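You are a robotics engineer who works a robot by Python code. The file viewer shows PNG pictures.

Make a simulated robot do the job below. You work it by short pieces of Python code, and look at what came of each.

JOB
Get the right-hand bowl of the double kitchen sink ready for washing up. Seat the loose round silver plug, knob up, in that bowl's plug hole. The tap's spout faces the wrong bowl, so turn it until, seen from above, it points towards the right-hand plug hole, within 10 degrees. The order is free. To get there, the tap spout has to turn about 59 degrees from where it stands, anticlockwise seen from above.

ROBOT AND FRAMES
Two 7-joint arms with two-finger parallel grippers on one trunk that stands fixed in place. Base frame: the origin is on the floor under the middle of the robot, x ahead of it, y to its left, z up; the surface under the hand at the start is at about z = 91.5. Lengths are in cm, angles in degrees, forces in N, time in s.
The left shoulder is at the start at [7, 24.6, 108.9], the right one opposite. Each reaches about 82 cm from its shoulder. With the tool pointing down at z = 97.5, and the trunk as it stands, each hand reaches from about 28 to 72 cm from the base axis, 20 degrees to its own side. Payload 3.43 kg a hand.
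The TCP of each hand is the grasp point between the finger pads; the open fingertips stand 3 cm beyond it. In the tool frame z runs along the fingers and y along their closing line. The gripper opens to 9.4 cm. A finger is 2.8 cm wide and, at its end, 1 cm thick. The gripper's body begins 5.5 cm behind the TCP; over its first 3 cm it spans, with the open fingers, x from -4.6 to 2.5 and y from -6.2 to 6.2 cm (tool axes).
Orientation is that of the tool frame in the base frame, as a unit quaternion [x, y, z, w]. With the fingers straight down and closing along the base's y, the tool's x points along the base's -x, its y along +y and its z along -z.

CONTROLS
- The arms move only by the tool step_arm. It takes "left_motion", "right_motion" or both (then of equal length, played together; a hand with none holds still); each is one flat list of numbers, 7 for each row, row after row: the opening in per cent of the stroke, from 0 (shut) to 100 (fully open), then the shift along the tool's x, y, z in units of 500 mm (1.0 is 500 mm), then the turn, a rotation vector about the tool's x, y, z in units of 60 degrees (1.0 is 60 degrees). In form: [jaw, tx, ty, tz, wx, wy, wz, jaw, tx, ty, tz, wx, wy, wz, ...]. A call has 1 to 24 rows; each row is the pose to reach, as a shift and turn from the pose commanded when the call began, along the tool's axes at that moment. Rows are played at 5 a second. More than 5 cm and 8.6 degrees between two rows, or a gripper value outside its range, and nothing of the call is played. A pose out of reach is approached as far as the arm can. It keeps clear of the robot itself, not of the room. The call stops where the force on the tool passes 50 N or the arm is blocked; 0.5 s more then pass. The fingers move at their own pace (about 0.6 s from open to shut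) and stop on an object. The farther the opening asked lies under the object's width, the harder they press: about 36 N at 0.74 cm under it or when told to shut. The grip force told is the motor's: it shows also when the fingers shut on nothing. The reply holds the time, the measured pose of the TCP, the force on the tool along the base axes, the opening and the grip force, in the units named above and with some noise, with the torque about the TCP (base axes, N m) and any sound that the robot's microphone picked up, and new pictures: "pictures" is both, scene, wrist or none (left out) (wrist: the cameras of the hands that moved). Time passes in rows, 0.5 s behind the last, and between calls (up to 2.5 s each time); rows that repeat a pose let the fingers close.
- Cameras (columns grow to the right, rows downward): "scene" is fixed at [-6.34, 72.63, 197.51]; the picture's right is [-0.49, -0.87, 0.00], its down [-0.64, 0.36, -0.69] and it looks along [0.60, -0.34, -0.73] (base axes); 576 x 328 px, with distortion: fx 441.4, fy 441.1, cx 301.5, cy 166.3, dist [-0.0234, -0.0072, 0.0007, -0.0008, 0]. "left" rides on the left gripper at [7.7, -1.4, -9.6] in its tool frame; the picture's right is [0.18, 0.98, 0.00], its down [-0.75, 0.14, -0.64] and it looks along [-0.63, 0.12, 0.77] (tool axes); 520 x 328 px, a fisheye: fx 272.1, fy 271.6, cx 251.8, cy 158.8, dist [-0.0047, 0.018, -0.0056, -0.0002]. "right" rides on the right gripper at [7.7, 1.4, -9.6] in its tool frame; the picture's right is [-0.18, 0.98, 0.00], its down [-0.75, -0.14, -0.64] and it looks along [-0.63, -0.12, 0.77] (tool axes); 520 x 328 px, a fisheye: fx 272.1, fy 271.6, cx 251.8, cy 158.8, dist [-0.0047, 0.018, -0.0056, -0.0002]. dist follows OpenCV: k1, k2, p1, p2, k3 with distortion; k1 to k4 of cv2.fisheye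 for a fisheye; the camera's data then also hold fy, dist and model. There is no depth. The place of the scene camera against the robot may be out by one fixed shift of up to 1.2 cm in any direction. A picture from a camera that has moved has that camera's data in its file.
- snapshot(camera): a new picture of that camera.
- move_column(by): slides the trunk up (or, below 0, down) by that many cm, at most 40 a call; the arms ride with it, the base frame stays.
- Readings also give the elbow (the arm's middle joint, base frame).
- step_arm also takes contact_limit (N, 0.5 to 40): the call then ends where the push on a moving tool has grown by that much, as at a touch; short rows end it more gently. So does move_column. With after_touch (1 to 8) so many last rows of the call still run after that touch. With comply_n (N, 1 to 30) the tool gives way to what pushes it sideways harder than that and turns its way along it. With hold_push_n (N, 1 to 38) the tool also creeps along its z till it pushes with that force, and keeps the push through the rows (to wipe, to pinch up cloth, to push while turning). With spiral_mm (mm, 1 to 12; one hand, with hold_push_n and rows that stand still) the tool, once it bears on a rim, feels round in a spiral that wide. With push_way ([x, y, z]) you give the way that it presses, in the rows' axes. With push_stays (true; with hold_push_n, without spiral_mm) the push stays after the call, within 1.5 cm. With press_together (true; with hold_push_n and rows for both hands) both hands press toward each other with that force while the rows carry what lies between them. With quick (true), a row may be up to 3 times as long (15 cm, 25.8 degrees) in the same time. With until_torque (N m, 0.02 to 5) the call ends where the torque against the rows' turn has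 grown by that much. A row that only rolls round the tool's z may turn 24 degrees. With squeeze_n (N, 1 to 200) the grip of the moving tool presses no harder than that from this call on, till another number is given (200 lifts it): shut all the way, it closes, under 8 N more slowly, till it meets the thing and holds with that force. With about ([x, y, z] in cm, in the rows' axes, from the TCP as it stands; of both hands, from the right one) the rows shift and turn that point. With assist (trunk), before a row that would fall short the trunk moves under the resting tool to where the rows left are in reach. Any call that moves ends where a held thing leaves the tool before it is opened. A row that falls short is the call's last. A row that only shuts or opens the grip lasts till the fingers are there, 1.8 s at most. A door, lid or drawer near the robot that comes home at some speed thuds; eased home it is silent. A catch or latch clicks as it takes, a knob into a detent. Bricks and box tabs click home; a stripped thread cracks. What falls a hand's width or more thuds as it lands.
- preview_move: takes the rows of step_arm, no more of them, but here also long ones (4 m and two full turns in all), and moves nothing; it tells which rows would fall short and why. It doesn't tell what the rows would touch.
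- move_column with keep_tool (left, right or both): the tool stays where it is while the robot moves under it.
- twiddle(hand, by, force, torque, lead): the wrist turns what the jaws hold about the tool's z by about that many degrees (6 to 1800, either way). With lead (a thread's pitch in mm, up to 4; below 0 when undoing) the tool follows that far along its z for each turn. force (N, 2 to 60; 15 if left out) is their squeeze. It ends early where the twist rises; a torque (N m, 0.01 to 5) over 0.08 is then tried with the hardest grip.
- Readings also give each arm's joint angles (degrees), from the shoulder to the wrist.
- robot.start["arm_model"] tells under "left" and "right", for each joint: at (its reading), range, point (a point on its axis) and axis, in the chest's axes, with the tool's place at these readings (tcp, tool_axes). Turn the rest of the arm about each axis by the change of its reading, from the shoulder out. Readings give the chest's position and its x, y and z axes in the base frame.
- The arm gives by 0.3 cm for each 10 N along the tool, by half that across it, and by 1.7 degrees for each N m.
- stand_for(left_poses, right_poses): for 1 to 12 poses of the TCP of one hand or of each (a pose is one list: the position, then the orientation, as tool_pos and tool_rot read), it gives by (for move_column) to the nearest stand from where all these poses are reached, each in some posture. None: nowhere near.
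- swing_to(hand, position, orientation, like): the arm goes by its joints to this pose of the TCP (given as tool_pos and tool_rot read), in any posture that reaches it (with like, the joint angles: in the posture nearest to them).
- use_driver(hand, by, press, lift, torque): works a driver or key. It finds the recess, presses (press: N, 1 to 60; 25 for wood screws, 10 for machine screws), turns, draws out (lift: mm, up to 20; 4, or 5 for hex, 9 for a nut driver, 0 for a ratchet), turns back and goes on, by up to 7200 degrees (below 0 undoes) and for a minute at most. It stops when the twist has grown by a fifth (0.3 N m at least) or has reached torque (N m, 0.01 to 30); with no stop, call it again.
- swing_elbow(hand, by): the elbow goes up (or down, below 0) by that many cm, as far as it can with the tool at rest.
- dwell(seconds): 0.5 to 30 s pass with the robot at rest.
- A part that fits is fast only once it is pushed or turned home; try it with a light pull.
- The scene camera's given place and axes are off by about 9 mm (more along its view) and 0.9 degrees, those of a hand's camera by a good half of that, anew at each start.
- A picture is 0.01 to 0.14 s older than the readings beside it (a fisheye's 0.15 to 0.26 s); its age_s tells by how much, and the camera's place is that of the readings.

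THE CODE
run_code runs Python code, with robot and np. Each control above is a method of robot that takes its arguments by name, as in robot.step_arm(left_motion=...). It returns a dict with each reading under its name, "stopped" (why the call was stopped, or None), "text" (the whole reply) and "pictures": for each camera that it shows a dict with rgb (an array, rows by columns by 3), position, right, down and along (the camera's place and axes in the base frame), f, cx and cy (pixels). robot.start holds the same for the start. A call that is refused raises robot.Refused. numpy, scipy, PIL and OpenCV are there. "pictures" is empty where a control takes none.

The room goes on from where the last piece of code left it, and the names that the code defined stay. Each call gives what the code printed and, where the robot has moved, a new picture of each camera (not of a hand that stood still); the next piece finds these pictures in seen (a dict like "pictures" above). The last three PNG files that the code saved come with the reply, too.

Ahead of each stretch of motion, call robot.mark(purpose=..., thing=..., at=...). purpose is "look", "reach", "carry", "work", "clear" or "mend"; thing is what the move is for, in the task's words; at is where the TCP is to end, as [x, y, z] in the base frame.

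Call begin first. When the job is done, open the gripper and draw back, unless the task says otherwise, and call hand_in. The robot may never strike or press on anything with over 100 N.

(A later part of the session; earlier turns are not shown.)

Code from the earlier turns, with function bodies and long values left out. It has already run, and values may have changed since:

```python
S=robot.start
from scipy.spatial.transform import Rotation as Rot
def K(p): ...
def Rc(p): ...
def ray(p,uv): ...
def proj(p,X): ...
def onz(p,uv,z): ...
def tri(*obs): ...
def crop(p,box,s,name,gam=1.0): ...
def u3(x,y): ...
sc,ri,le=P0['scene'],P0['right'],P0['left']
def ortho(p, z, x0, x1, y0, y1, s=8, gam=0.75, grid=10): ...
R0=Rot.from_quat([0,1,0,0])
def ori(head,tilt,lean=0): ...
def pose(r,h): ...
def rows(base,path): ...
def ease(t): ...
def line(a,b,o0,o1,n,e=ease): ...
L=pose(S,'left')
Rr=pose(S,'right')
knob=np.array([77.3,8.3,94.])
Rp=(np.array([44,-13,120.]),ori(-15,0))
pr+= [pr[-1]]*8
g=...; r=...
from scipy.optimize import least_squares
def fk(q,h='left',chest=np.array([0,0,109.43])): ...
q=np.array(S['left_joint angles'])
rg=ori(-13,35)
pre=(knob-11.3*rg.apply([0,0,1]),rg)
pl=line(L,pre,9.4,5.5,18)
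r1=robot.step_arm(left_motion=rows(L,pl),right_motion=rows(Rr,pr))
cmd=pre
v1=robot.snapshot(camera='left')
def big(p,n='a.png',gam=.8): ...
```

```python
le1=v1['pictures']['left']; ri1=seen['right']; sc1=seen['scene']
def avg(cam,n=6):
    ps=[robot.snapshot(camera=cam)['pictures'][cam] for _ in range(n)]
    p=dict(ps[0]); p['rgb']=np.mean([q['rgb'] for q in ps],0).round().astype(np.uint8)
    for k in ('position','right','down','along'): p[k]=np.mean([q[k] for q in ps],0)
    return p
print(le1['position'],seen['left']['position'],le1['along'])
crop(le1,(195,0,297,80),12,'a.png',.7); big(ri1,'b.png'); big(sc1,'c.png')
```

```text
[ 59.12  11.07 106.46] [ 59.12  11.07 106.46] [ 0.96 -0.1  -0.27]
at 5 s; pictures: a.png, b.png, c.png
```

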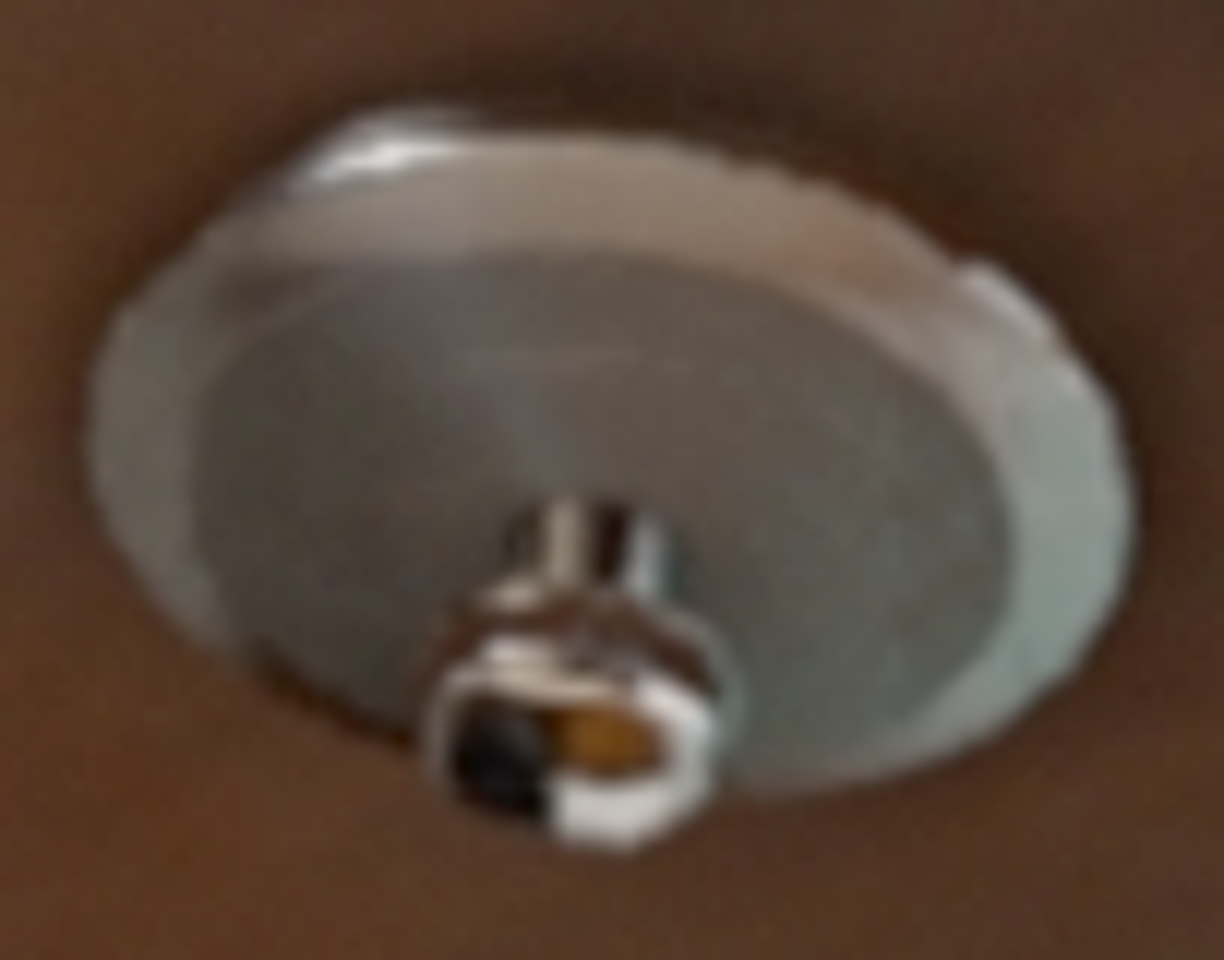

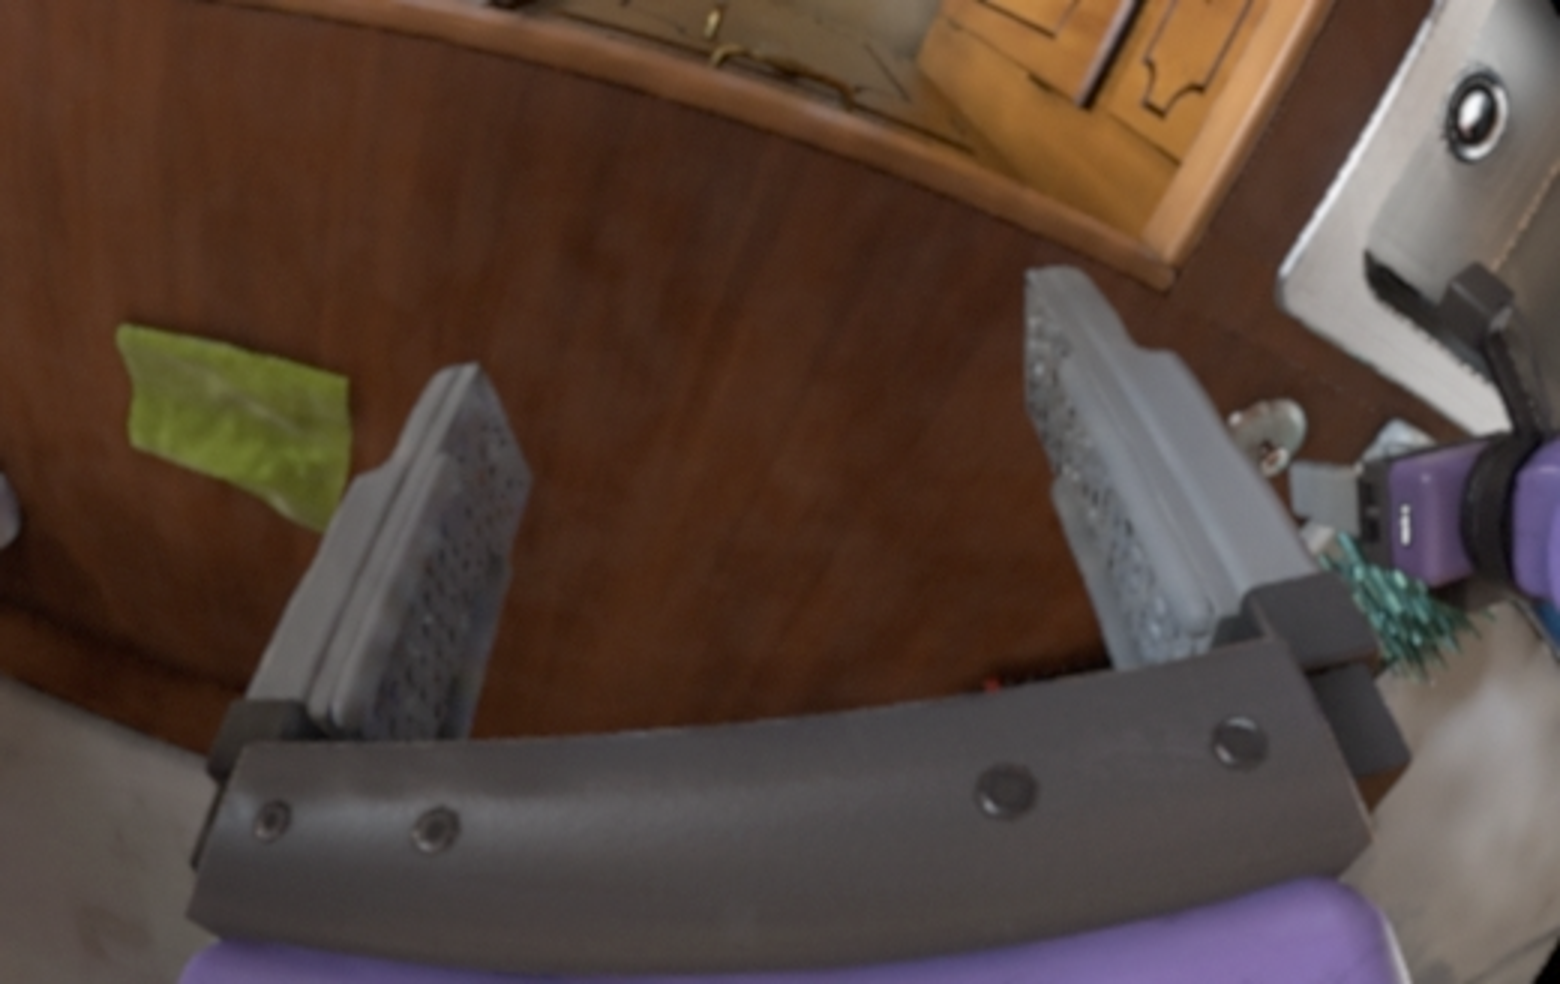

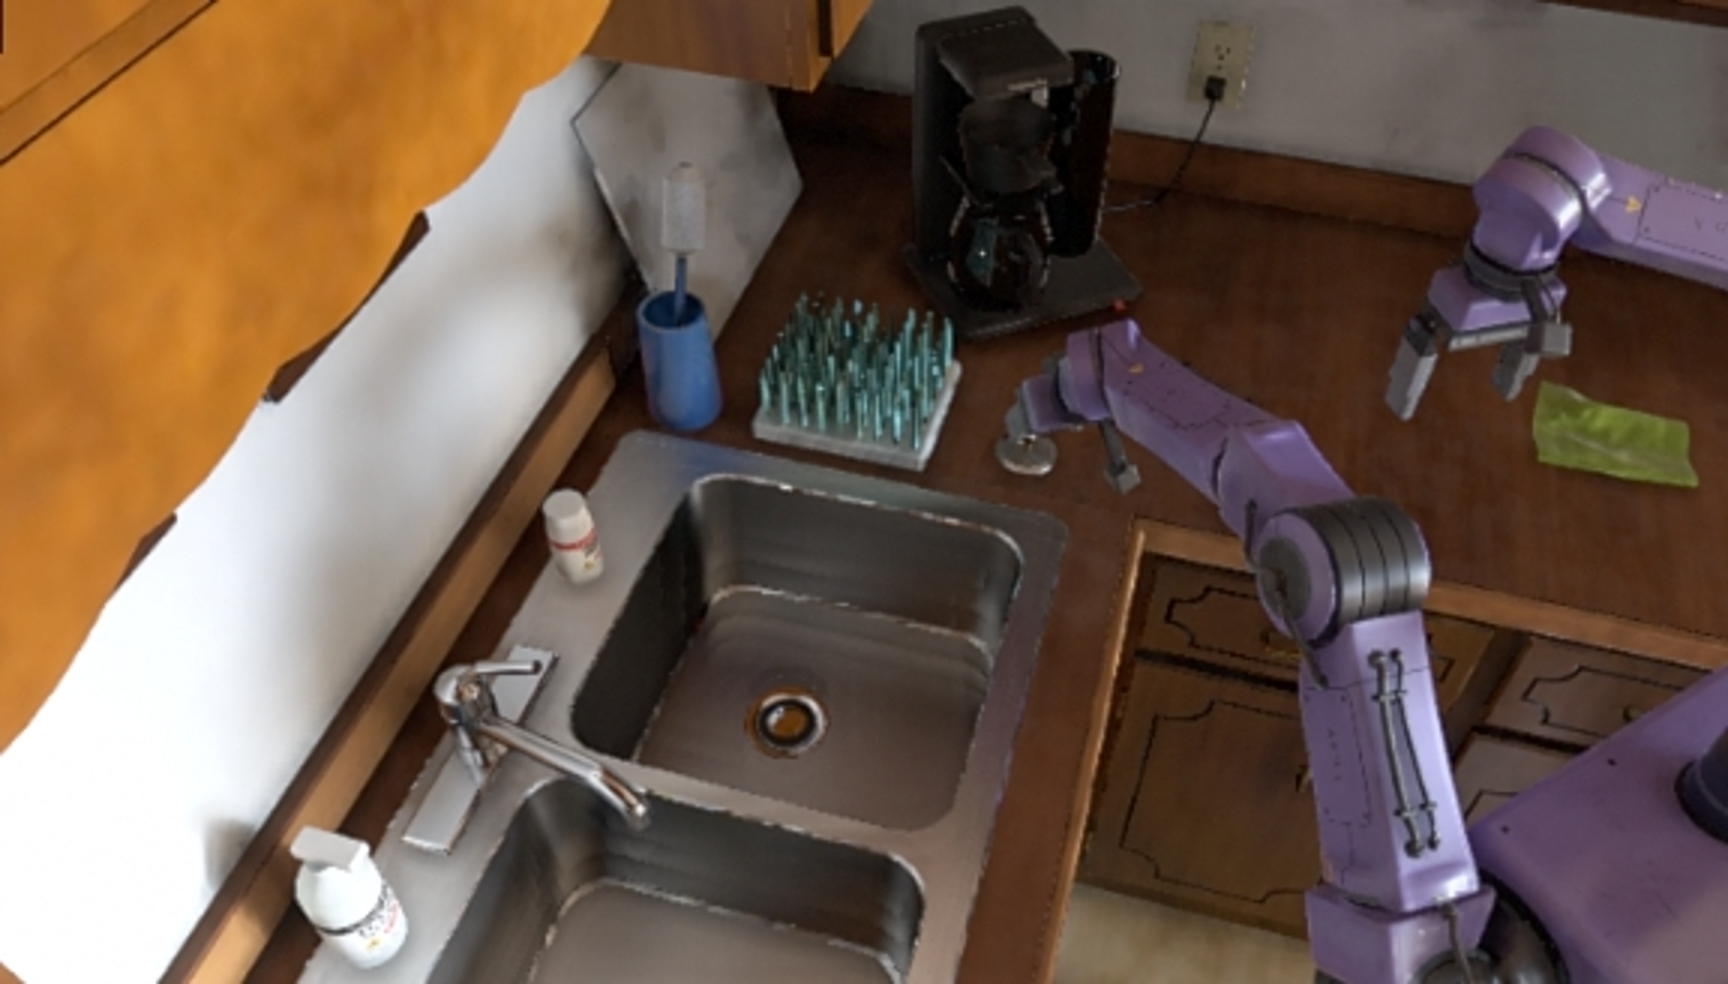

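```python
def corr(p,c):
    q=dict(p); R=Rc(p); U,_,Vt=np.linalg.svd(R); R=U@Vt
    q['position']=np.array(p['position'])+R@c[:3]; R=R@Rot.from_rotvec(np.radians(c[3:])).as_matrix()
    q['right'],q['down'],q['along']=R.T; return q
def uc(x,y,box,s): return (box[0]+(x+.5)/s-.5,box[1]+(y+.5)/s-.5)
V={'s':(sc,'s',None),'l0':(le,'l',S),'l1':(le1,'l',r1),'r0':(ri,'r',S),'r1':(ri1,'r',r1)}
OBS={'hole':{'s':u3(786,721),'r0':u3(1285,232),'l0':u3(645,406),'r1':u3(1476,116)},
 'knob':{'s':uc(490,255,(322,135),24),'r0':uc(520,650,(280,150),20),'l1':uc(578,715,(195,0),12),'r1':u3(1273,461)},
 'disc':{'s':uc(483,385,(322,135),24),'r0':uc(492,478,(280,150),20),'l1':uc(608,495,(195,0),12)},
 'red':{'s':u3(1119,306),'r0':u3(622,713),'l0':u3(49,633),'l1':u3(303,361),'r1':u3(992,684)},
 'corner':{'s':u3(1134,517),'r0':u3(803,346),'r1':u3(1168,291),'l0':u3(92,415)},
 'cl1':{'s':u3(1536,459),'r0':u3(54,291),'r1':u3(348,379)},
 'cl2':{'s':u3(1698,486),'r1':u3(119,325)},
 'cl3':{'s':u3(1542,381),'r0':u3(39,432)},
 'plate1':{'s':u3(553,654),'l0':u3(888,664)},
 'plate2':{'s':u3(516,645),'l0':u3(908,686)},
 'socket':{'s':u3(1214,89),'l1':u3(141,618)},
}
ZP={'corner':(91.5,.15),'cl1':(91.7,.3),'cl2':(91.7,.3)}
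# finger corners: view, sign x, sign y, uv, sigma
FO=[('l0',1,-1,u3(457,250),.7),('l0',1,1,u3(1033,343),.7),('l0',-1,1,u3(980,465),2),('l1',1,-1,u3(572,264),.7),('l1',1,1,u3(925,322),.7),('l1',-1,1,u3(884,455),3),
    ('r0',1,-1,u3(478,362),.7),('r0',1,1,u3(1028,272),.7),('r0',-1,-1,u3(530,472),2)]
SF=[(S,'right',u3(1221,458)),(r1,'right',u3(1398,412)),(S,'left',u3(850,778))]
HN={'l':'left','r':'right'}
def BA(verbose=True):
    names=list(OBS); X0=[tri(*[(V[v][0],uv) for v,uv in OBS[n].items()])[0] for n in names]
    def f(x,show=False):
        C={'s':x[0:6],'l':x[6:12],'r':x[12:18]}; a,b,w=x[18:21]; X=x[21:].reshape(-1,3)
        cams={v:corr(V[v][0],C[V[v][1]]) for v in V}; res=[]
        res+=list(C['s']/[.6,.6,.9,.6,.6,.6])+list(C['l']/.35)+list(C['r']/.35)+[(a-1.35)/.12,(b-3)/.08,w/.05]
        for n,P in zip(names,X):
            for v,uv in OBS[n].items():
                e=proj(cams[v],P)[0]-uv; res+=list(e/.7)
                if show: print('  ',n,v,e)
            if n in ZP: res.append((P[2]-ZP[n][0])/ZP[n][1])
        for v,sx,sy,uv,sg in FO:
            h=HN[V[v][1]]; p,r=pose(V[v][2],h); P=p+r.apply([sx*a,sy*(V[v][2][h+'_opening']/2+w),b])
            e=proj(cams[v],P)[0]-uv; res+=list(e/sg)
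            if show: print('   finger',v,sx,sy,e)
        for rd,h,uv in SF:
            p,r=pose(rd,h); e=proj(cams['s'],p+r.apply([0,rd[h+'_opening']/2+.7,3]))[0]-uv; res+=list(e/1.2)
            if show: print('   sf',e)
        return np.array(res)
    s=least_squares(f,np.r_[np.zeros(18),1.35,3,0,np.ravel(X0)],loss='soft_l1')
    if verbose: f(s.x,True)
    sd=np.sqrt(np.diag(np.linalg.inv(s.jac.T@s.jac)))
    C={'s':s.x[0:6],'l':s.x[6:12],'r':s.x[12:18]}; print(C,s.x[18:21])
    PT=dict(zip(names,s.x[21:].reshape(-1,3)))
    for n,d in zip(names,sd[21:].reshape(-1,3)): print(n,PT[n],d)
    return C,PT
C,PT=BA()
```

```text
hole s [-0.09  0.6 ]
   hole r0 [0.08 0.74]
   hole l0 [-0.33  0.04]
   hole r1 [-0.03 -0.38]
   knob s [-0.    0.99]
   knob r0 [-0.24 -0.45]
   knob l1 [0.09 0.53]
   knob r1 [-0.32 -0.21]
   disc s [ 0.39 -0.2 ]
   disc r0 [-0.05  0.46]
   disc l1 [ 0.14 -0.18]
   red s [ 0.17 -0.54]
   red r0 [-0.13 -0.4 ]
   red l0 [-0.14 -0.13]
   red l1 [ 0.08 -0.26]
   red r1 [0.56 0.66]
   corner s [0.11 0.02]
   corner r0 [-0.81 -0.27]
   corner r1 [0.59 0.04]
   corner l0 [0.31 0.34]
   cl1 s [0.13 0.13]
   cl1 r0 [0.06 0.22]
   cl1 r1 [-0.   -0.13]
   cl2 s [-0.23  0.08]
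   cl2 r1 [-0.19  0.04]
   cl3 s [-0.02 -0.27]
   cl3 r0 [ 0.04 -0.16]
   plate1 s [-0.01  0.05]
   plate1 l0 [-0.02  0.03]
   plate2 s [ 0.   -0.02]
   plate2 l0 [ 0.01 -0.01]
   socket s [0.21 0.06]
   socket l1 [0.13 0.03]
   finger l0 1 -1 [-1.84  2.15]
   finger l0 1 1 [-2.08  1.61]
   finger l0 -1 1 [-1.38  0.39]
   finger l1 1 -1 [ 2.05 -3.14]
   finger l1 1 1 [ 1.06 -3.21]
   finger l1 -1 1 [ 0.34 -6.05]
   finger r0 1 -1 [0.41 0.14]
   finger r0 1 1 [-0.1  -0.19]
   finger r0 -1 -1 [-0.29  0.69]
   sf [-1.18 -0.1 ]
   sf [-0.85 -0.07]
   sf [ 0.22 -1.29]
{'s': array([ 0.03, -0.07,  0.96, -0.86,  0.88, -0.08]), 'l': array([ 0.33, -0.08,  0.95, -0.06,  0.1 ,  0.05]), 'r': array([ 0.12, -0.33,  0.46,  0.09, -0.15, -0.06])} [1.33 2.95 0.14]
hole [68.77 42.88 74.08] [0.37 0.21 0.44]
knob [76.97  8.   93.54] [0.36 0.11 0.28]
disc [76.62  8.03 91.87] [0.49 0.12 0.43]
red [ 91.44 -15.25  93.17] [0.42 0.29 0.22]
corner [63.17  3.11 91.48] [0.19 0.16 0.14]
cl1 [ 47.89 -41.65  91.73] [0.21 0.34 0.27]
cl2 [ 36.1  -54.48  91.67] [0.22 0.44 0.29]
cl3 [ 56.97 -52.73  91.6 ] [0.55 1.39 1.01]
plate1 [75.43 63.38 92.61] [0.66 0.28 0.63]
plate2 [78.59 66.09 92.15] [0.69 0.31 0.64]
socket [106.92 -39.25 108.07] [0.57 0.58 0.22]
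at 5 s; pictures: none, as the robot has not moved
```

```python
def orth(R): U,_,Vt=np.linalg.svd(R); return U@Vt
MT={'l':np.array([7.7,-1.4,-9.6]),'r':np.array([7.7,1.4,-9.6])}
MR={'l':Rot.concatenate([pose(S,'left')[1].inv()*Rot.from_matrix(orth(Rc(le))),pose(r1,'left')[1].inv()*Rot.from_matrix(orth(Rc(le1)))]).mean(),
    'r':Rot.concatenate([pose(S,'right')[1].inv()*Rot.from_matrix(orth(Rc(ri))),pose(r1,'right')[1].inv()*Rot.from_matrix(orth(Rc(ri1)))]).mean()}
def tcp(p,k='l'):
    r=Rot.from_matrix(orth(Rc(p)))*MR[k].inv(); return np.array(p['position'])-r.apply(MT[k]),r
def clean(p,k,rd):
    a,b=tcp(p,k); h=HN[k]; return {h+'_tool_pos':a,h+'_tool_rot':b.as_quat(),h+'_opening':rd[h+'_opening']}
for v in ('l0','l1','r0','r1'):
    print(v,tcp(V[v][0],V[v][1])[0],V[v][2][HN[V[v][1]]+'_tool_pos'])
    V[v]=(V[v][0],V[v][1],clean(*V[v]))
print(cmd[0])
C,PT=BA()
```

```text
l0 [ 36.72  45.73 119.99] [36.73, 45.76, 120.17]
l1 [ 70.93   9.75 102.98] [70.89, 9.9, 102.82]
r0 [ 49.11   3.47 119.12] [49.13, 3.49, 119.04]
r1 [ 43.96 -13.03 120.02] [43.85, -12.96, 120.02]
[ 70.98   9.76 103.26]
   hole s [-0.01  0.54]
   hole r0 [-0.    0.68]
   hole l0 [-0.21  0.08]
   hole r1 [ 0.02 -0.39]
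   knob s [0.1  0.93]
   knob r0 [-0.39 -0.45]
   knob l1 [0.15 0.49]
   knob r1 [-0.26 -0.15]
   disc s [ 0.56 -0.3 ]
   disc r0 [-0.12  0.52]
   disc l1 [ 0.19 -0.2 ]
   red s [ 0.05 -0.58]
   red r0 [-0.1  -0.45]
   red l0 [-0.15 -0.09]
   red l1 [ 0.02 -0.29]
   red r1 [0.53 0.68]
   corner s [0.03 0.03]
   corner r0 [-0.8  -0.28]
   corner r1 [0.67 0.05]
   corner l0 [0.16 0.34]
   cl1 s [0.15 0.15]
   cl1 r0 [0.07 0.23]
   cl1 r1 [-0.   -0.12]
   cl2 s [-0.19  0.12]
   cl2 r1 [-0.16  0.06]
   cl3 s [-0.02 -0.27]
   cl3 r0 [ 0.04 -0.16]
   plate1 s [-0.01  0.05]
   plate1 l0 [-0.02  0.03]
   plate2 s [ 0.   -0.02]
   plate2 l0 [ 0.01 -0.01]
   socket s [0.12 0.03]
   socket l1 [0.08 0.02]
   finger l0 1 -1 [-0.4   0.06]
   finger l0 1 1 [-0.43  0.1 ]
   finger l0 -1 1 [-0.18 -0.34]
   finger l1 1 -1 [0.33 0.  ]
   finger l1 1 1 [ 0.28 -0.2 ]
   finger l1 -1 1 [-0.77 -2.13]
   finger r0 1 -1 [0.4  0.11]
   finger r0 1 1 [-0.09 -0.24]
   finger r0 -1 -1 [-0.01  1.26]
   sf [-1.27 -0.01]
   sf [-0.94  0.02]
   sf [ 0.1  -1.13]
{'s': array([-0.  , -0.  ,  1.05, -0.81,  0.92, -0.07]), 'l': array([ 0.25, -0.16,  1.19, -0.12,  0.  ,  0.01]), 'r': array([ 0.1 , -0.33,  0.48,  0.04, -0.22, -0.05])} [1.34 2.94 0.1 ]
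hole [68.83 42.76 74.08] [0.36 0.19 0.42]
knob [76.97  7.9  93.59] [0.35 0.09 0.26]
disc [76.57  7.94 91.99] [0.52 0.11 0.45]
red [ 91.55 -15.37  93.13] [0.41 0.29 0.22]
corner [63.22  3.05 91.47] [0.18 0.15 0.14]
cl1 [ 47.89 -41.73  91.73] [0.2  0.34 0.27]
cl2 [ 36.09 -54.55  91.68] [0.21 0.44 0.28]
cl3 [ 56.95 -52.76  91.66] [0.54 1.39 1.  ]
plate1 [75.66 63.26 92.36] [0.65 0.28 0.6 ]
plate2 [78.83 65.98 91.89] [0.67 0.3  0.61]
socket [107.02 -39.39 108.05] [0.57 0.57 0.22]
at 5 s; pictures: none, as the robot has not moved
```

```python
c1=corr(le1,C['l']); cr0=corr(ri,C['r']); cs=corr(sc,C['s'])
def circ(p,uvs,z):
    P=np.array([onz(p,uv,z)[:2] for uv in uvs]); A=np.c_[2*P,np.ones(len(P))]; s=np.linalg.lstsq(A,(P**2).sum(1),rcond=None)[0]
    R=np.sqrt(s[2]+s[0]**2+s[1]**2); return s[:2],round(R,2),round(np.std(np.linalg.norm(P-s[:2],axis=1)),3)
rim=[uc(x,y,(195,0),12) for x,y in [(86,430),(115,325),(220,222),(560,134),(700,148),(850,197),(1112,410),(1137,520),(1090,650),(980,742),(800,797),(120,545),(220,652)]]
inn=[uc(x,y,(195,0),12) for x,y in [(190,480),(225,365),(350,280),(560,247),(750,282),(900,360),(990,460),(1012,560),(980,660),(900,730),(215,590)]]
rim0=[uc(x,y,(280,150),20) for x,y in [(540,195),(700,222),(855,380),(862,480),(780,620),(650,715),(300,720),(170,630),(118,500),(210,345)]]
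for z in (91.5,91.8,92.1,92.4,92.7): print(z,circ(c1,rim,z),circ(c1,inn,z),'r0',circ(cr0,rim0,z),'stem',onz(c1,uc(595,535,(195,0),12),z))
for z in (93.3,93.6,93.9,94.2,94.5): print(z,onz(c1,uc(578,715,(195,0),12),z),onz(c1,uc(572,755,(195,0),12),z),np.linalg.norm(onz(c1,uc(420,700,(195,0),12),z)-onz(c1,uc(735,720,(195,0),12),z)))
crop(le,(195,115,237,157),22,'a.png',.7); crop(le,(332,28,382,78),20,'b.png',.7); crop(ri,(407,55,451,99),22,'c.png',.7)
```

```text
91.5 (array([77.3,  7.8]), np.float64(3.54), np.float64(0.021)) (array([77.64,  7.68]), np.float64(2.87), np.float64(0.03)) r0 (array([77.05,  8.08]), np.float64(3.52), np.float64(0.06)) stem [77.6   7.68 91.5 ]
91.8 (array([76.95,  7.87]), np.float64(3.47), np.float64(0.02)) (array([77.28,  7.75]), np.float64(2.81), np.float64(0.029)) r0 (array([76.76,  8.06]), np.float64(3.49), np.float64(0.06)) stem [77.24  7.75 91.8 ]
92.1 (array([76.59,  7.94]), np.float64(3.39), np.float64(0.02)) (array([76.92,  7.83]), np.float64(2.75), np.float64(0.029)) r0 (array([76.47,  8.03]), np.float64(3.46), np.float64(0.059)) stem [76.88  7.82 92.1 ]
92.4 (array([76.24,  8.01]), np.float64(3.32), np.float64(0.019)) (array([76.56,  7.9 ]), np.float64(2.69), np.float64(0.028)) r0 (array([76.18,  8.01]), np.float64(3.43), np.float64(0.059)) stem [76.52  7.89 92.4 ]
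92.7 (array([75.89,  8.08]), np.float64(3.25), np.float64(0.019)) (array([76.2 ,  7.97]), np.float64(2.63), np.float64(0.027)) r0 (array([75.88,  7.98]), np.float64(3.41), np.float64(0.058)) stem [76.16  7.97 92.7 ]
93.3 [77.3   7.81 93.3 ] [77.75  7.73 93.3 ] 2.0434609289210566
93.6 [76.89  7.89 93.6 ] [77.34  7.81 93.6 ] 1.995048435509045
93.9 [76.49  7.97 93.9 ] [76.92  7.89 93.9 ] 1.946635942097029
94.2 [76.09  8.05 94.2 ] [76.51  7.97 94.2 ] 1.8982234486850182
94.5 [75.68  8.13 94.5 ] [76.09  8.05 94.5 ] 1.8498109552730033
at 5 s; pictures: a.png, b.png, c.png
```

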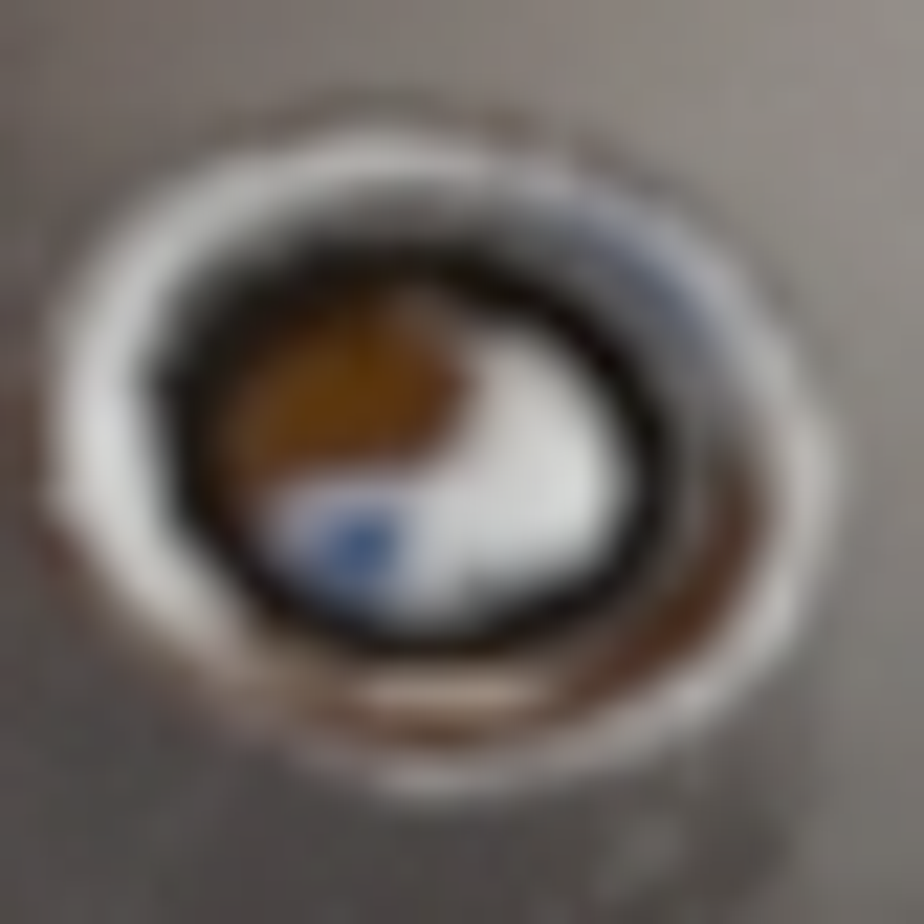

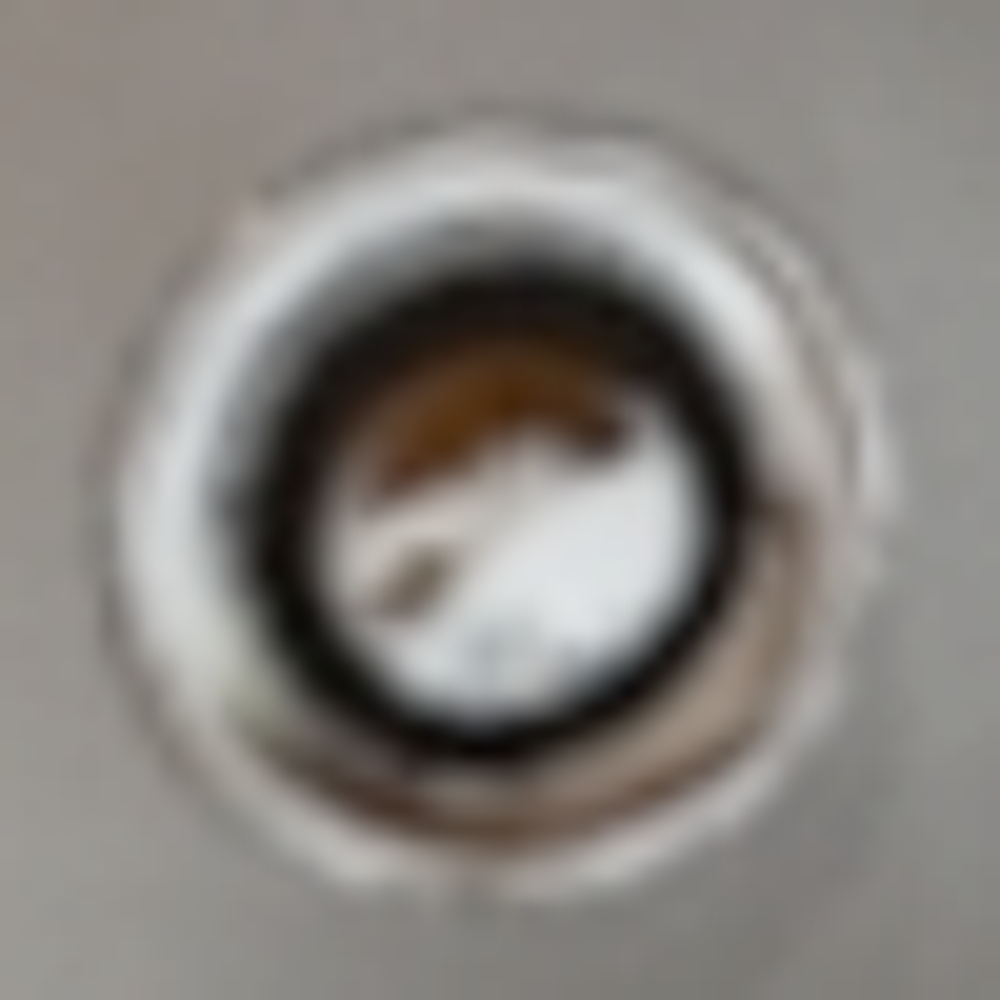

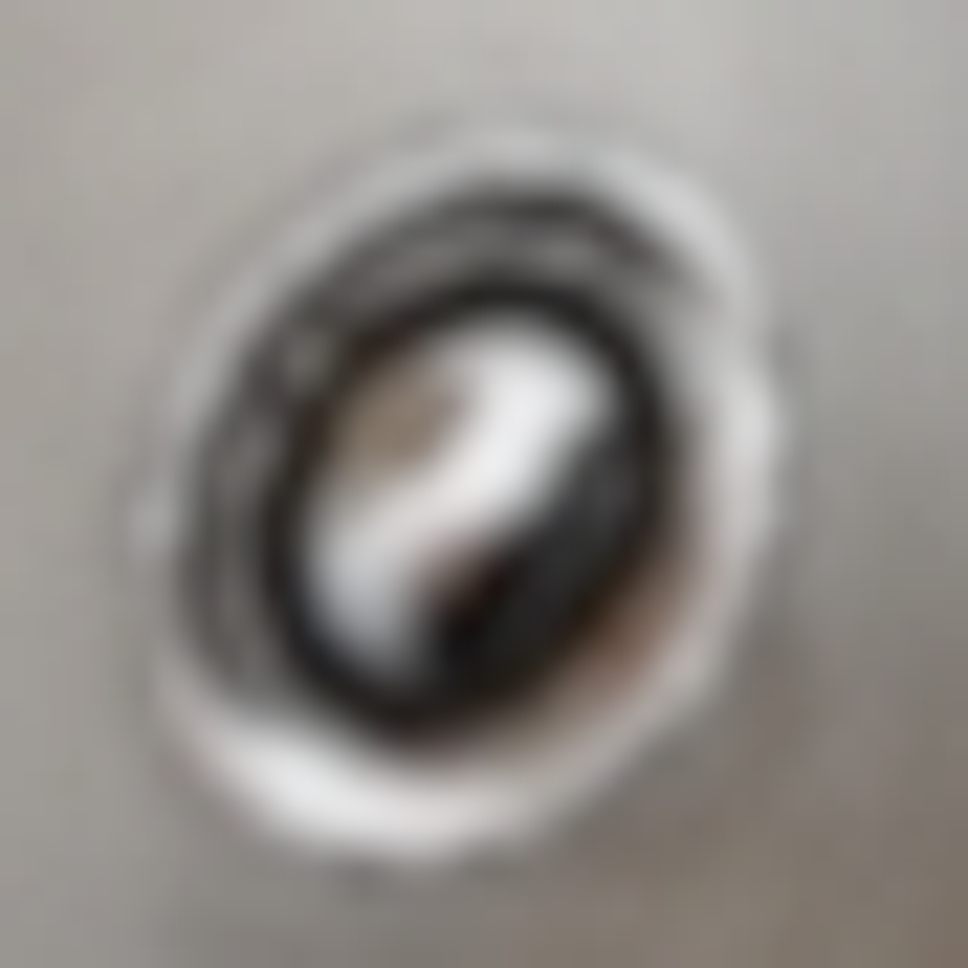

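```python
knob=np.array([76.7,7.92,93.75]); kt=np.array([.35,0,2.1])
g=knob-rg.apply(kt)+[0,0,.25]
near=(g-2.2*rg.apply([0,0,1]),rg)
robot.mark(purpose='reach',thing='round silver plug',at=[float(v) for v in g])
r2=robot.step_arm(left_motion=rows(cmd,line(cmd,near,5.5,3.8,6)))
print(r2['text']); cmd=near
le2=avg('left',3); print(tcp(le2)[0],cmd[0],(rg.inv()*tcp(le2)[1]).as_rotvec(degrees=True))
crop(le2,(175,20,315,140),10,'a.png',.7)
```

```text
clock: 6.5
left_tool_pos: [74.57, 8.43, 97.62]
left_tool_rot: [0.108, 0.948, -0.035, 0.297]
left_ft_force: [1.2, 0.1, 0.2]
left_wrist_torque: [0.0, -0.02, -0.02]
left_opening: 3.88
left_finger_force: 0.1
left_joint angles: [122.5, -15.3, 0.1, 51.8, 22.2, -41.0, 5.7]
left_elbow: [32.09, 17.11, 121.51]
right_tool_pos: [43.8, -12.91, 120.04]
right_tool_rot: [0.13, 0.991, 0.001, 0.003]
right_ft_force: [0.6, 0.0, -0.3]
right_wrist_torque: [0.04, 0.03, -0.01]
right_opening: 9.41
right_finger_force: 0.0
right_joint angles: [145.4, 32.0, 68.4, 89.5, 90.1, 126.9, -156.9]
right_elbow: [22.79, -37.53, 130.16]
left joints allow a turn about the tool's z of: [210.0, -60.0]
trunk travel left (down, up): [-66.9, 17.1]
chest position: [-0.02, 0.0, 109.46]
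chest axes: [[1.0, 0.0, -0.0002], [0.0, 1.0, -0.0001], [0.0002, 0.0001, 1.0]]
[74.6   8.26 97.6 ] [74.58  8.41 97.72] [ 0.24  0.26 -0.02]
at 6 s; pictures: scene, left, a.png
```

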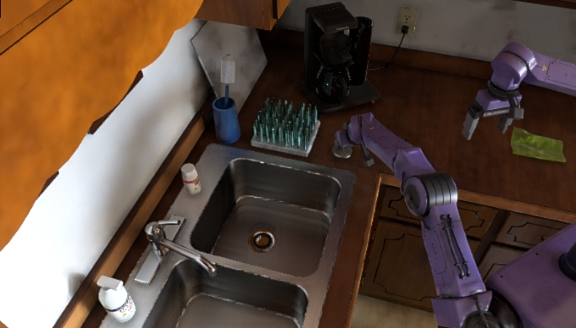

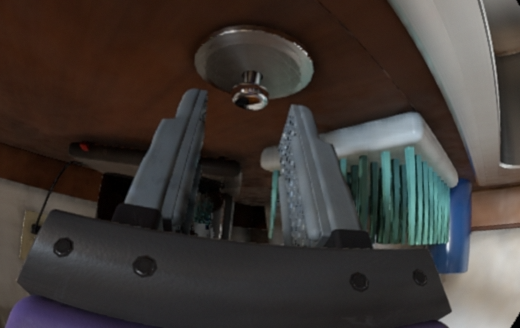

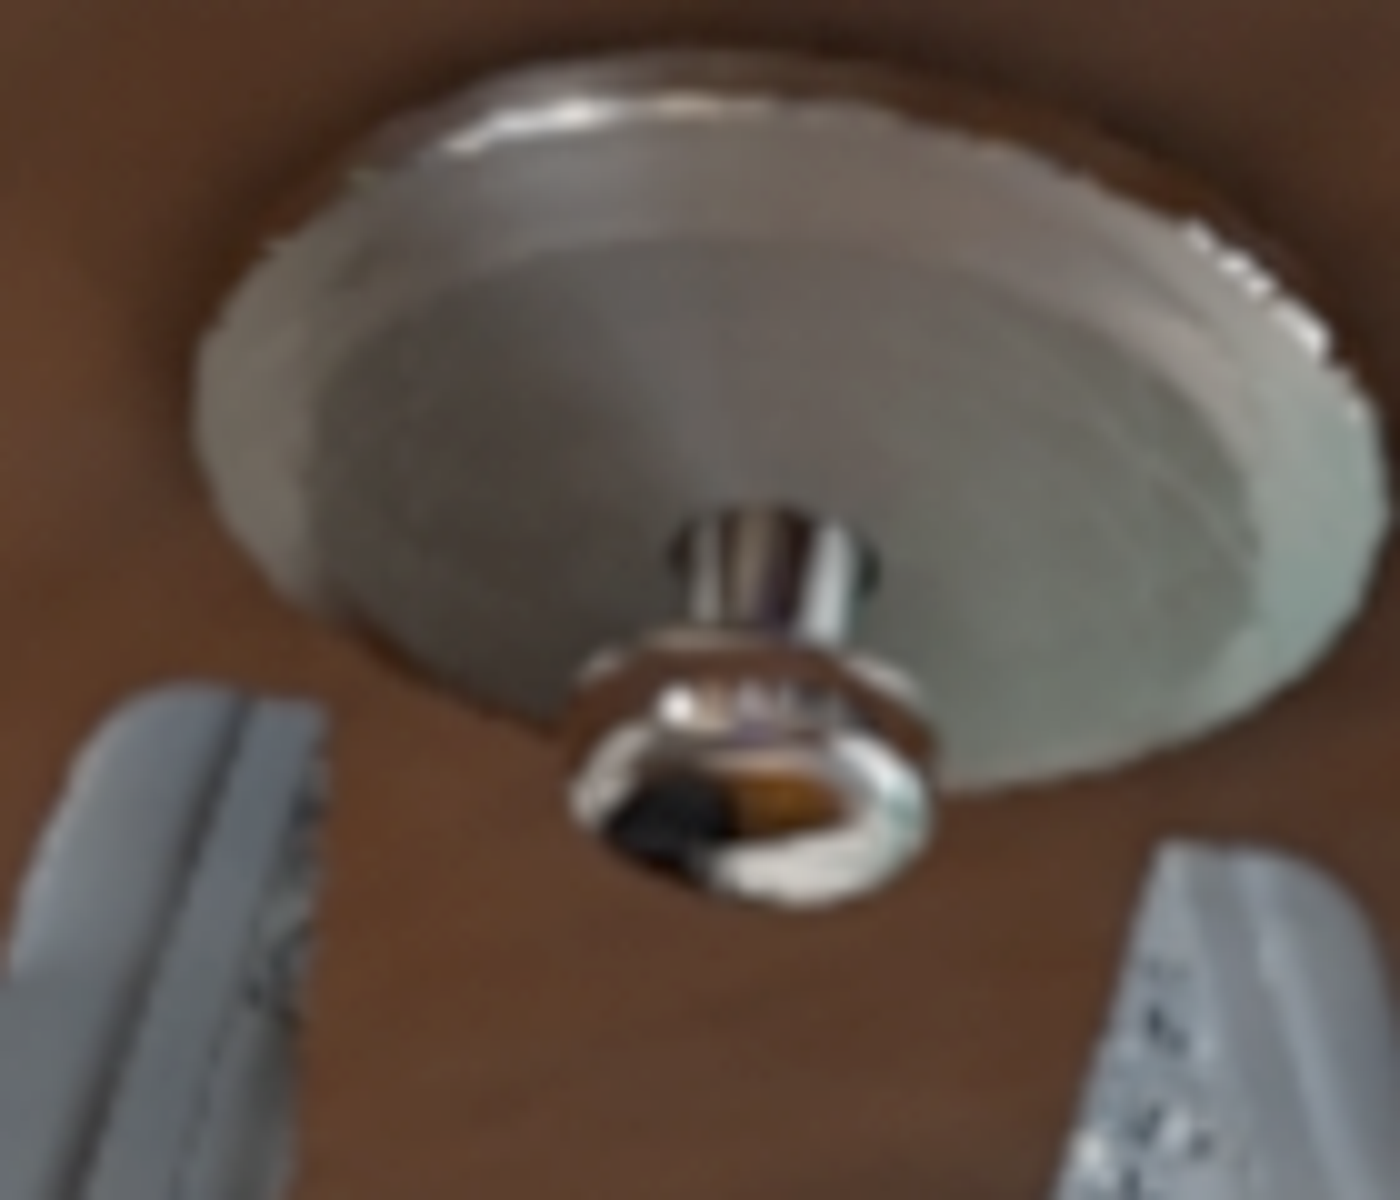

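```python
B2=((175,20),10)
V['l2']=(le2,'l',clean(le2,'l',r2))
FO+=[('l2',1,-1,uc(328,703,*B2),.7),('l2',1,1,uc(1157,843,*B2),.7)]
OBS['knob']['l2']=uc(752,768,*B2); OBS['red']['l2']=(84,146.5)
OBS['stem']={'l1':uc(595,540,(195,0),12),'l2':uc(775,560,*B2)}
OBS.pop('disc')
C,PT=BA(False)
c1=corr(le1,C['l']); c2=corr(le2,C['l'])
rim2=[uc(x,y,*B2) for x,y in [(190,410),(205,335),(290,245),(450,140),(700,95),(900,115),(1080,180),(1345,375),(1388,500),(1350,620),(1220,730),(1000,790),(220,520),(300,605)]]
inn2=[uc(x,y,*B2) for x,y in [(310,460),(340,365),(480,275),(700,237),(920,265),(1100,345),(1220,450),(1258,560),(1230,650),(1150,730),(325,570)]]
for z in (91.8,92.1,92.4,92.7): print(z,circ(c1,rim,z),circ(c2,rim2,z),'|',circ(c1,inn,z),circ(c2,inn2,z),onz(c2,uc(775,560,*B2),z))
for z in (93.3,93.6,93.9,94.2): print(z,onz(c2,uc(752,768,*B2),z),np.linalg.norm(onz(c2,uc(562,740,*B2),z)-onz(c2,uc(943,775,*B2),z)))
```

```text
{'s': array([-0.03, -0.04,  0.93, -0.85,  0.91, -0.1 ]), 'l': array([ 0.28, -0.12,  1.25,  0.01, -0.05, -0.05]), 'r': array([ 0.13, -0.32,  0.55,  0.07, -0.31, -0.05])} [1.33 2.92 0.08]
hole [68.9  42.74 73.87] [0.35 0.19 0.41]
knob [77.24  7.82 93.31] [0.33 0.07 0.21]
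red [ 91.62 -15.45  93.05] [0.35 0.28 0.16]
corner [63.22  3.02 91.44] [0.18 0.15 0.15]
cl1 [ 47.87 -41.74  91.74] [0.19 0.34 0.27]
cl2 [ 36.07 -54.57  91.69] [0.2  0.44 0.28]
cl3 [ 56.86 -52.56  91.82] [0.53 1.37 0.99]
plate1 [75.83 63.33 92.07] [0.65 0.27 0.6 ]
plate2 [79.01 66.06 91.59] [0.68 0.3  0.6 ]
socket [107.04 -39.38 108.02] [0.57 0.59 0.22]
stem [77.13  7.78 91.94] [0.55 0.1  0.38]
91.8 (array([76.96,  7.87]), np.float64(3.46), np.float64(0.02)) (array([76.79,  7.85]), np.float64(3.4), np.float64(0.034)) | (array([77.29,  7.76]), np.float64(2.81), np.float64(0.027)) (array([77.25,  7.77]), np.float64(2.82), np.float64(0.037)) [77.34  7.75 91.8 ]
92.1 (array([76.6 ,  7.94]), np.float64(3.38), np.float64(0.02)) (array([76.36,  7.91]), np.float64(3.28), np.float64(0.033)) | (array([76.93,  7.83]), np.float64(2.75), np.float64(0.027)) (array([76.79,  7.84]), np.float64(2.72), np.float64(0.035)) [76.89  7.82 92.1 ]
92.4 (array([76.25,  8.01]), np.float64(3.31), np.float64(0.019)) (array([75.92,  7.98]), np.float64(3.17), np.float64(0.032)) | (array([76.57,  7.9 ]), np.float64(2.69), np.float64(0.026)) (array([76.34,  7.9 ]), np.float64(2.63), np.float64(0.034)) [76.43  7.89 92.4 ]
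92.7 (array([75.9 ,  8.08]), np.float64(3.24), np.float64(0.019)) (array([75.48,  8.04]), np.float64(3.05), np.float64(0.031)) | (array([76.21,  7.97]), np.float64(2.63), np.float64(0.025)) (array([75.89,  7.97]), np.float64(2.53), np.float64(0.033)) [75.98  7.96 92.7 ]
93.3 [77.19  7.8  93.3 ] 2.1147513849378714
93.6 [76.65  7.88 93.6 ] 2.0280514900609656
93.9 [76.11  7.96 93.9 ] 1.9413515951840559
94.2 [75.57  8.04 94.2 ] 1.8546517003071517
at 6 s; pictures: none, as the robot has not moved
```

```python
knob=np.array([77.1,7.82,93.4]); g=knob-rg.apply(kt)+[0,.12,.12]
mid=(g+[0,0,.45],rg)
path=line(cmd,mid,3.8,3.3,4,lambda t:t)+line(mid,(g-[0,0,.75],rg),3.3,3.3,9,lambda t:t)
robot.mark(purpose='reach',thing='round silver plug',at=[float(v) for v in g])
r3=robot.step_arm(left_motion=rows(cmd,path),contact_limit=3)
def show(r): print({k:r[k] for k in ('stopped','clock','left_tool_pos','left_tool_rot','left_ft_force','left_wrist_torque','left_opening','left_finger_force','left_joint angles','left_elbow','chest position')})
print(r3['text'])
le3=avg('left',3); print(tcp(le3)[0],g)
crop(le3,(175,40,325,170),9,'a.png',.7)
```

```text
clock: 9.0
left_tool_pos: [76.16, 8.17, 95.46]
left_tool_rot: [0.109, 0.947, -0.036, 0.3]
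left_ft_force: [-0.8, 0.6, -0.6]
left_wrist_torque: [0.03, 0.01, -0.06]
left_opening: 3.33
left_finger_force: 0.4
left_joint angles: [115.8, -15.1, -1.2, 43.8, 21.6, -42.2, 6.8]
left_elbow: [33.44, 17.32, 118.49]
right_tool_pos: [43.78, -13.0, 120.02]
right_tool_rot: [0.13, 0.991, 0.001, 0.002]
right_ft_force: [-0.7, -0.2, -0.7]
right_wrist_torque: [-0.04, -0.01, -0.02]
right_opening: 9.41
right_finger_force: 0.1
right_joint angles: [145.4, 32.0, 68.4, 89.4, 90.1, 126.9, -156.9]
right_elbow: [22.79, -37.53, 130.16]
left joints allow a turn about the tool's z of: [200.0, -110.0]
trunk travel left (down, up): [-67.0, 17.0]
chest position: [0.01, -0.07, 109.36]
chest axes: [[1.0, 0.0, -0.0001], [0.0, 1.0, 0.0001], [0.0001, -0.0001, 1.0]]
stopped in row 9 (left hand): the force on the tool changed by as much as was asked; the commanded pose now lies on the row's line, as far along as the tool got
[76.25  8.11 95.55] [76.21  8.15 95.44]
at 9 s; pictures: scene, left, a.png
```

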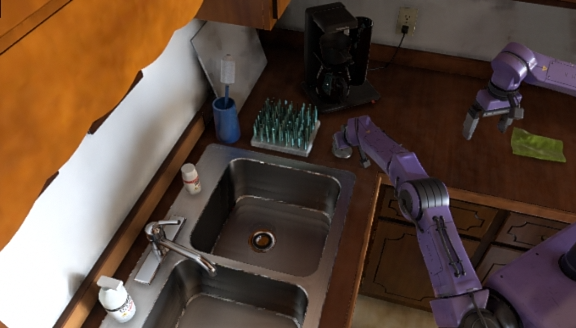

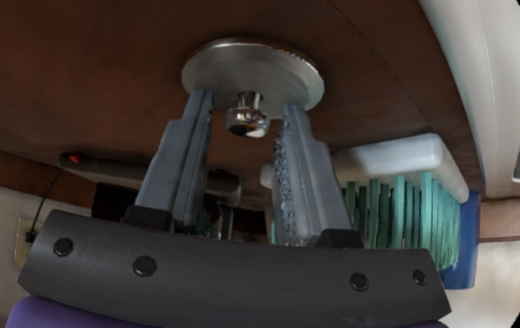

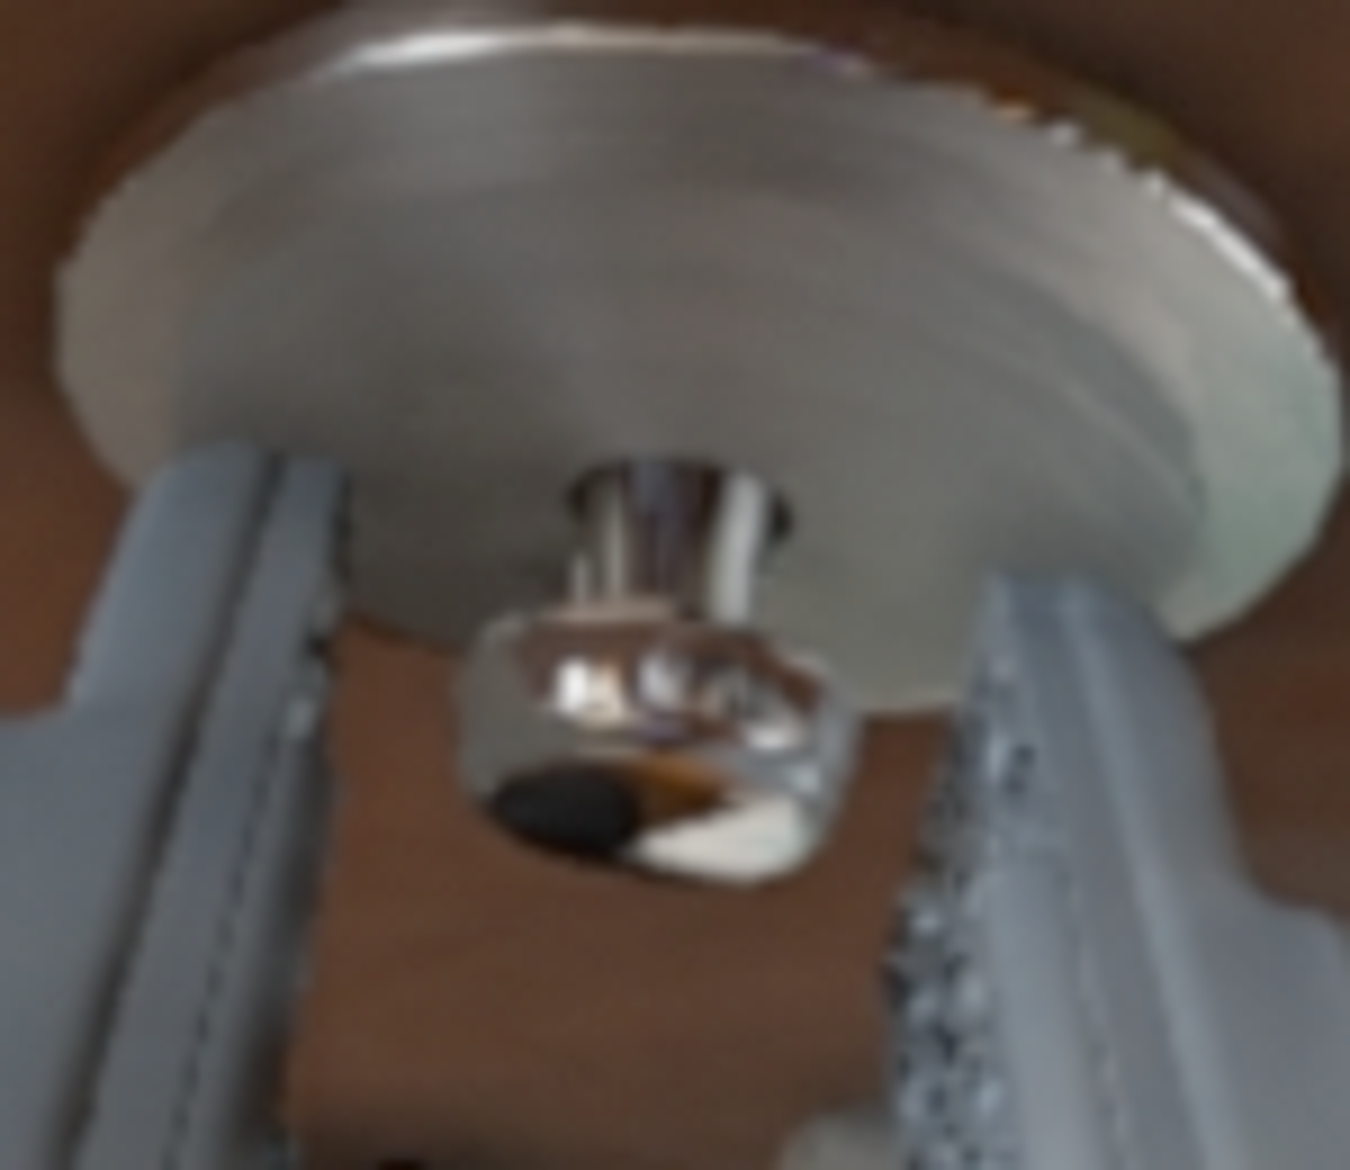

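```python
cmd=(np.array([76.21,8.15,95.55]),rg)
gp=(cmd[0]+np.array([-.2,.03,0]),rg)
r4=robot.step_arm(left_motion=rows(cmd,[(gp[0],rg,2.6),(gp[0],rg,0),(gp[0],rg,0)]))
show(r4); cmd=gp
le4=avg('left',3); print(tcp(le4)[0])
crop(le4,(175,25,335,155),9,'a.png',.7)
```

```text
{'stopped': None, 'clock': 9.9, 'left_tool_pos': [76.05, 8.2, 95.45], 'left_tool_rot': [0.109, 0.947, -0.035, 0.301], 'left_ft_force': [1.3, 1.0, 2.4], 'left_wrist_torque': [0.12, -0.1, 0.01], 'left_opening': 1.95, 'left_finger_force': 36.5, 'left_joint angles': [116.5, -15.3, -1.1, 45.2, 21.5, -41.2, 6.4], 'left_elbow': [33.34, 17.23, 119.0], 'chest position': [-0.0, -0.06, 109.37]}
[75.95  8.15 95.56]
at 10 s; pictures: scene, left, a.png
```

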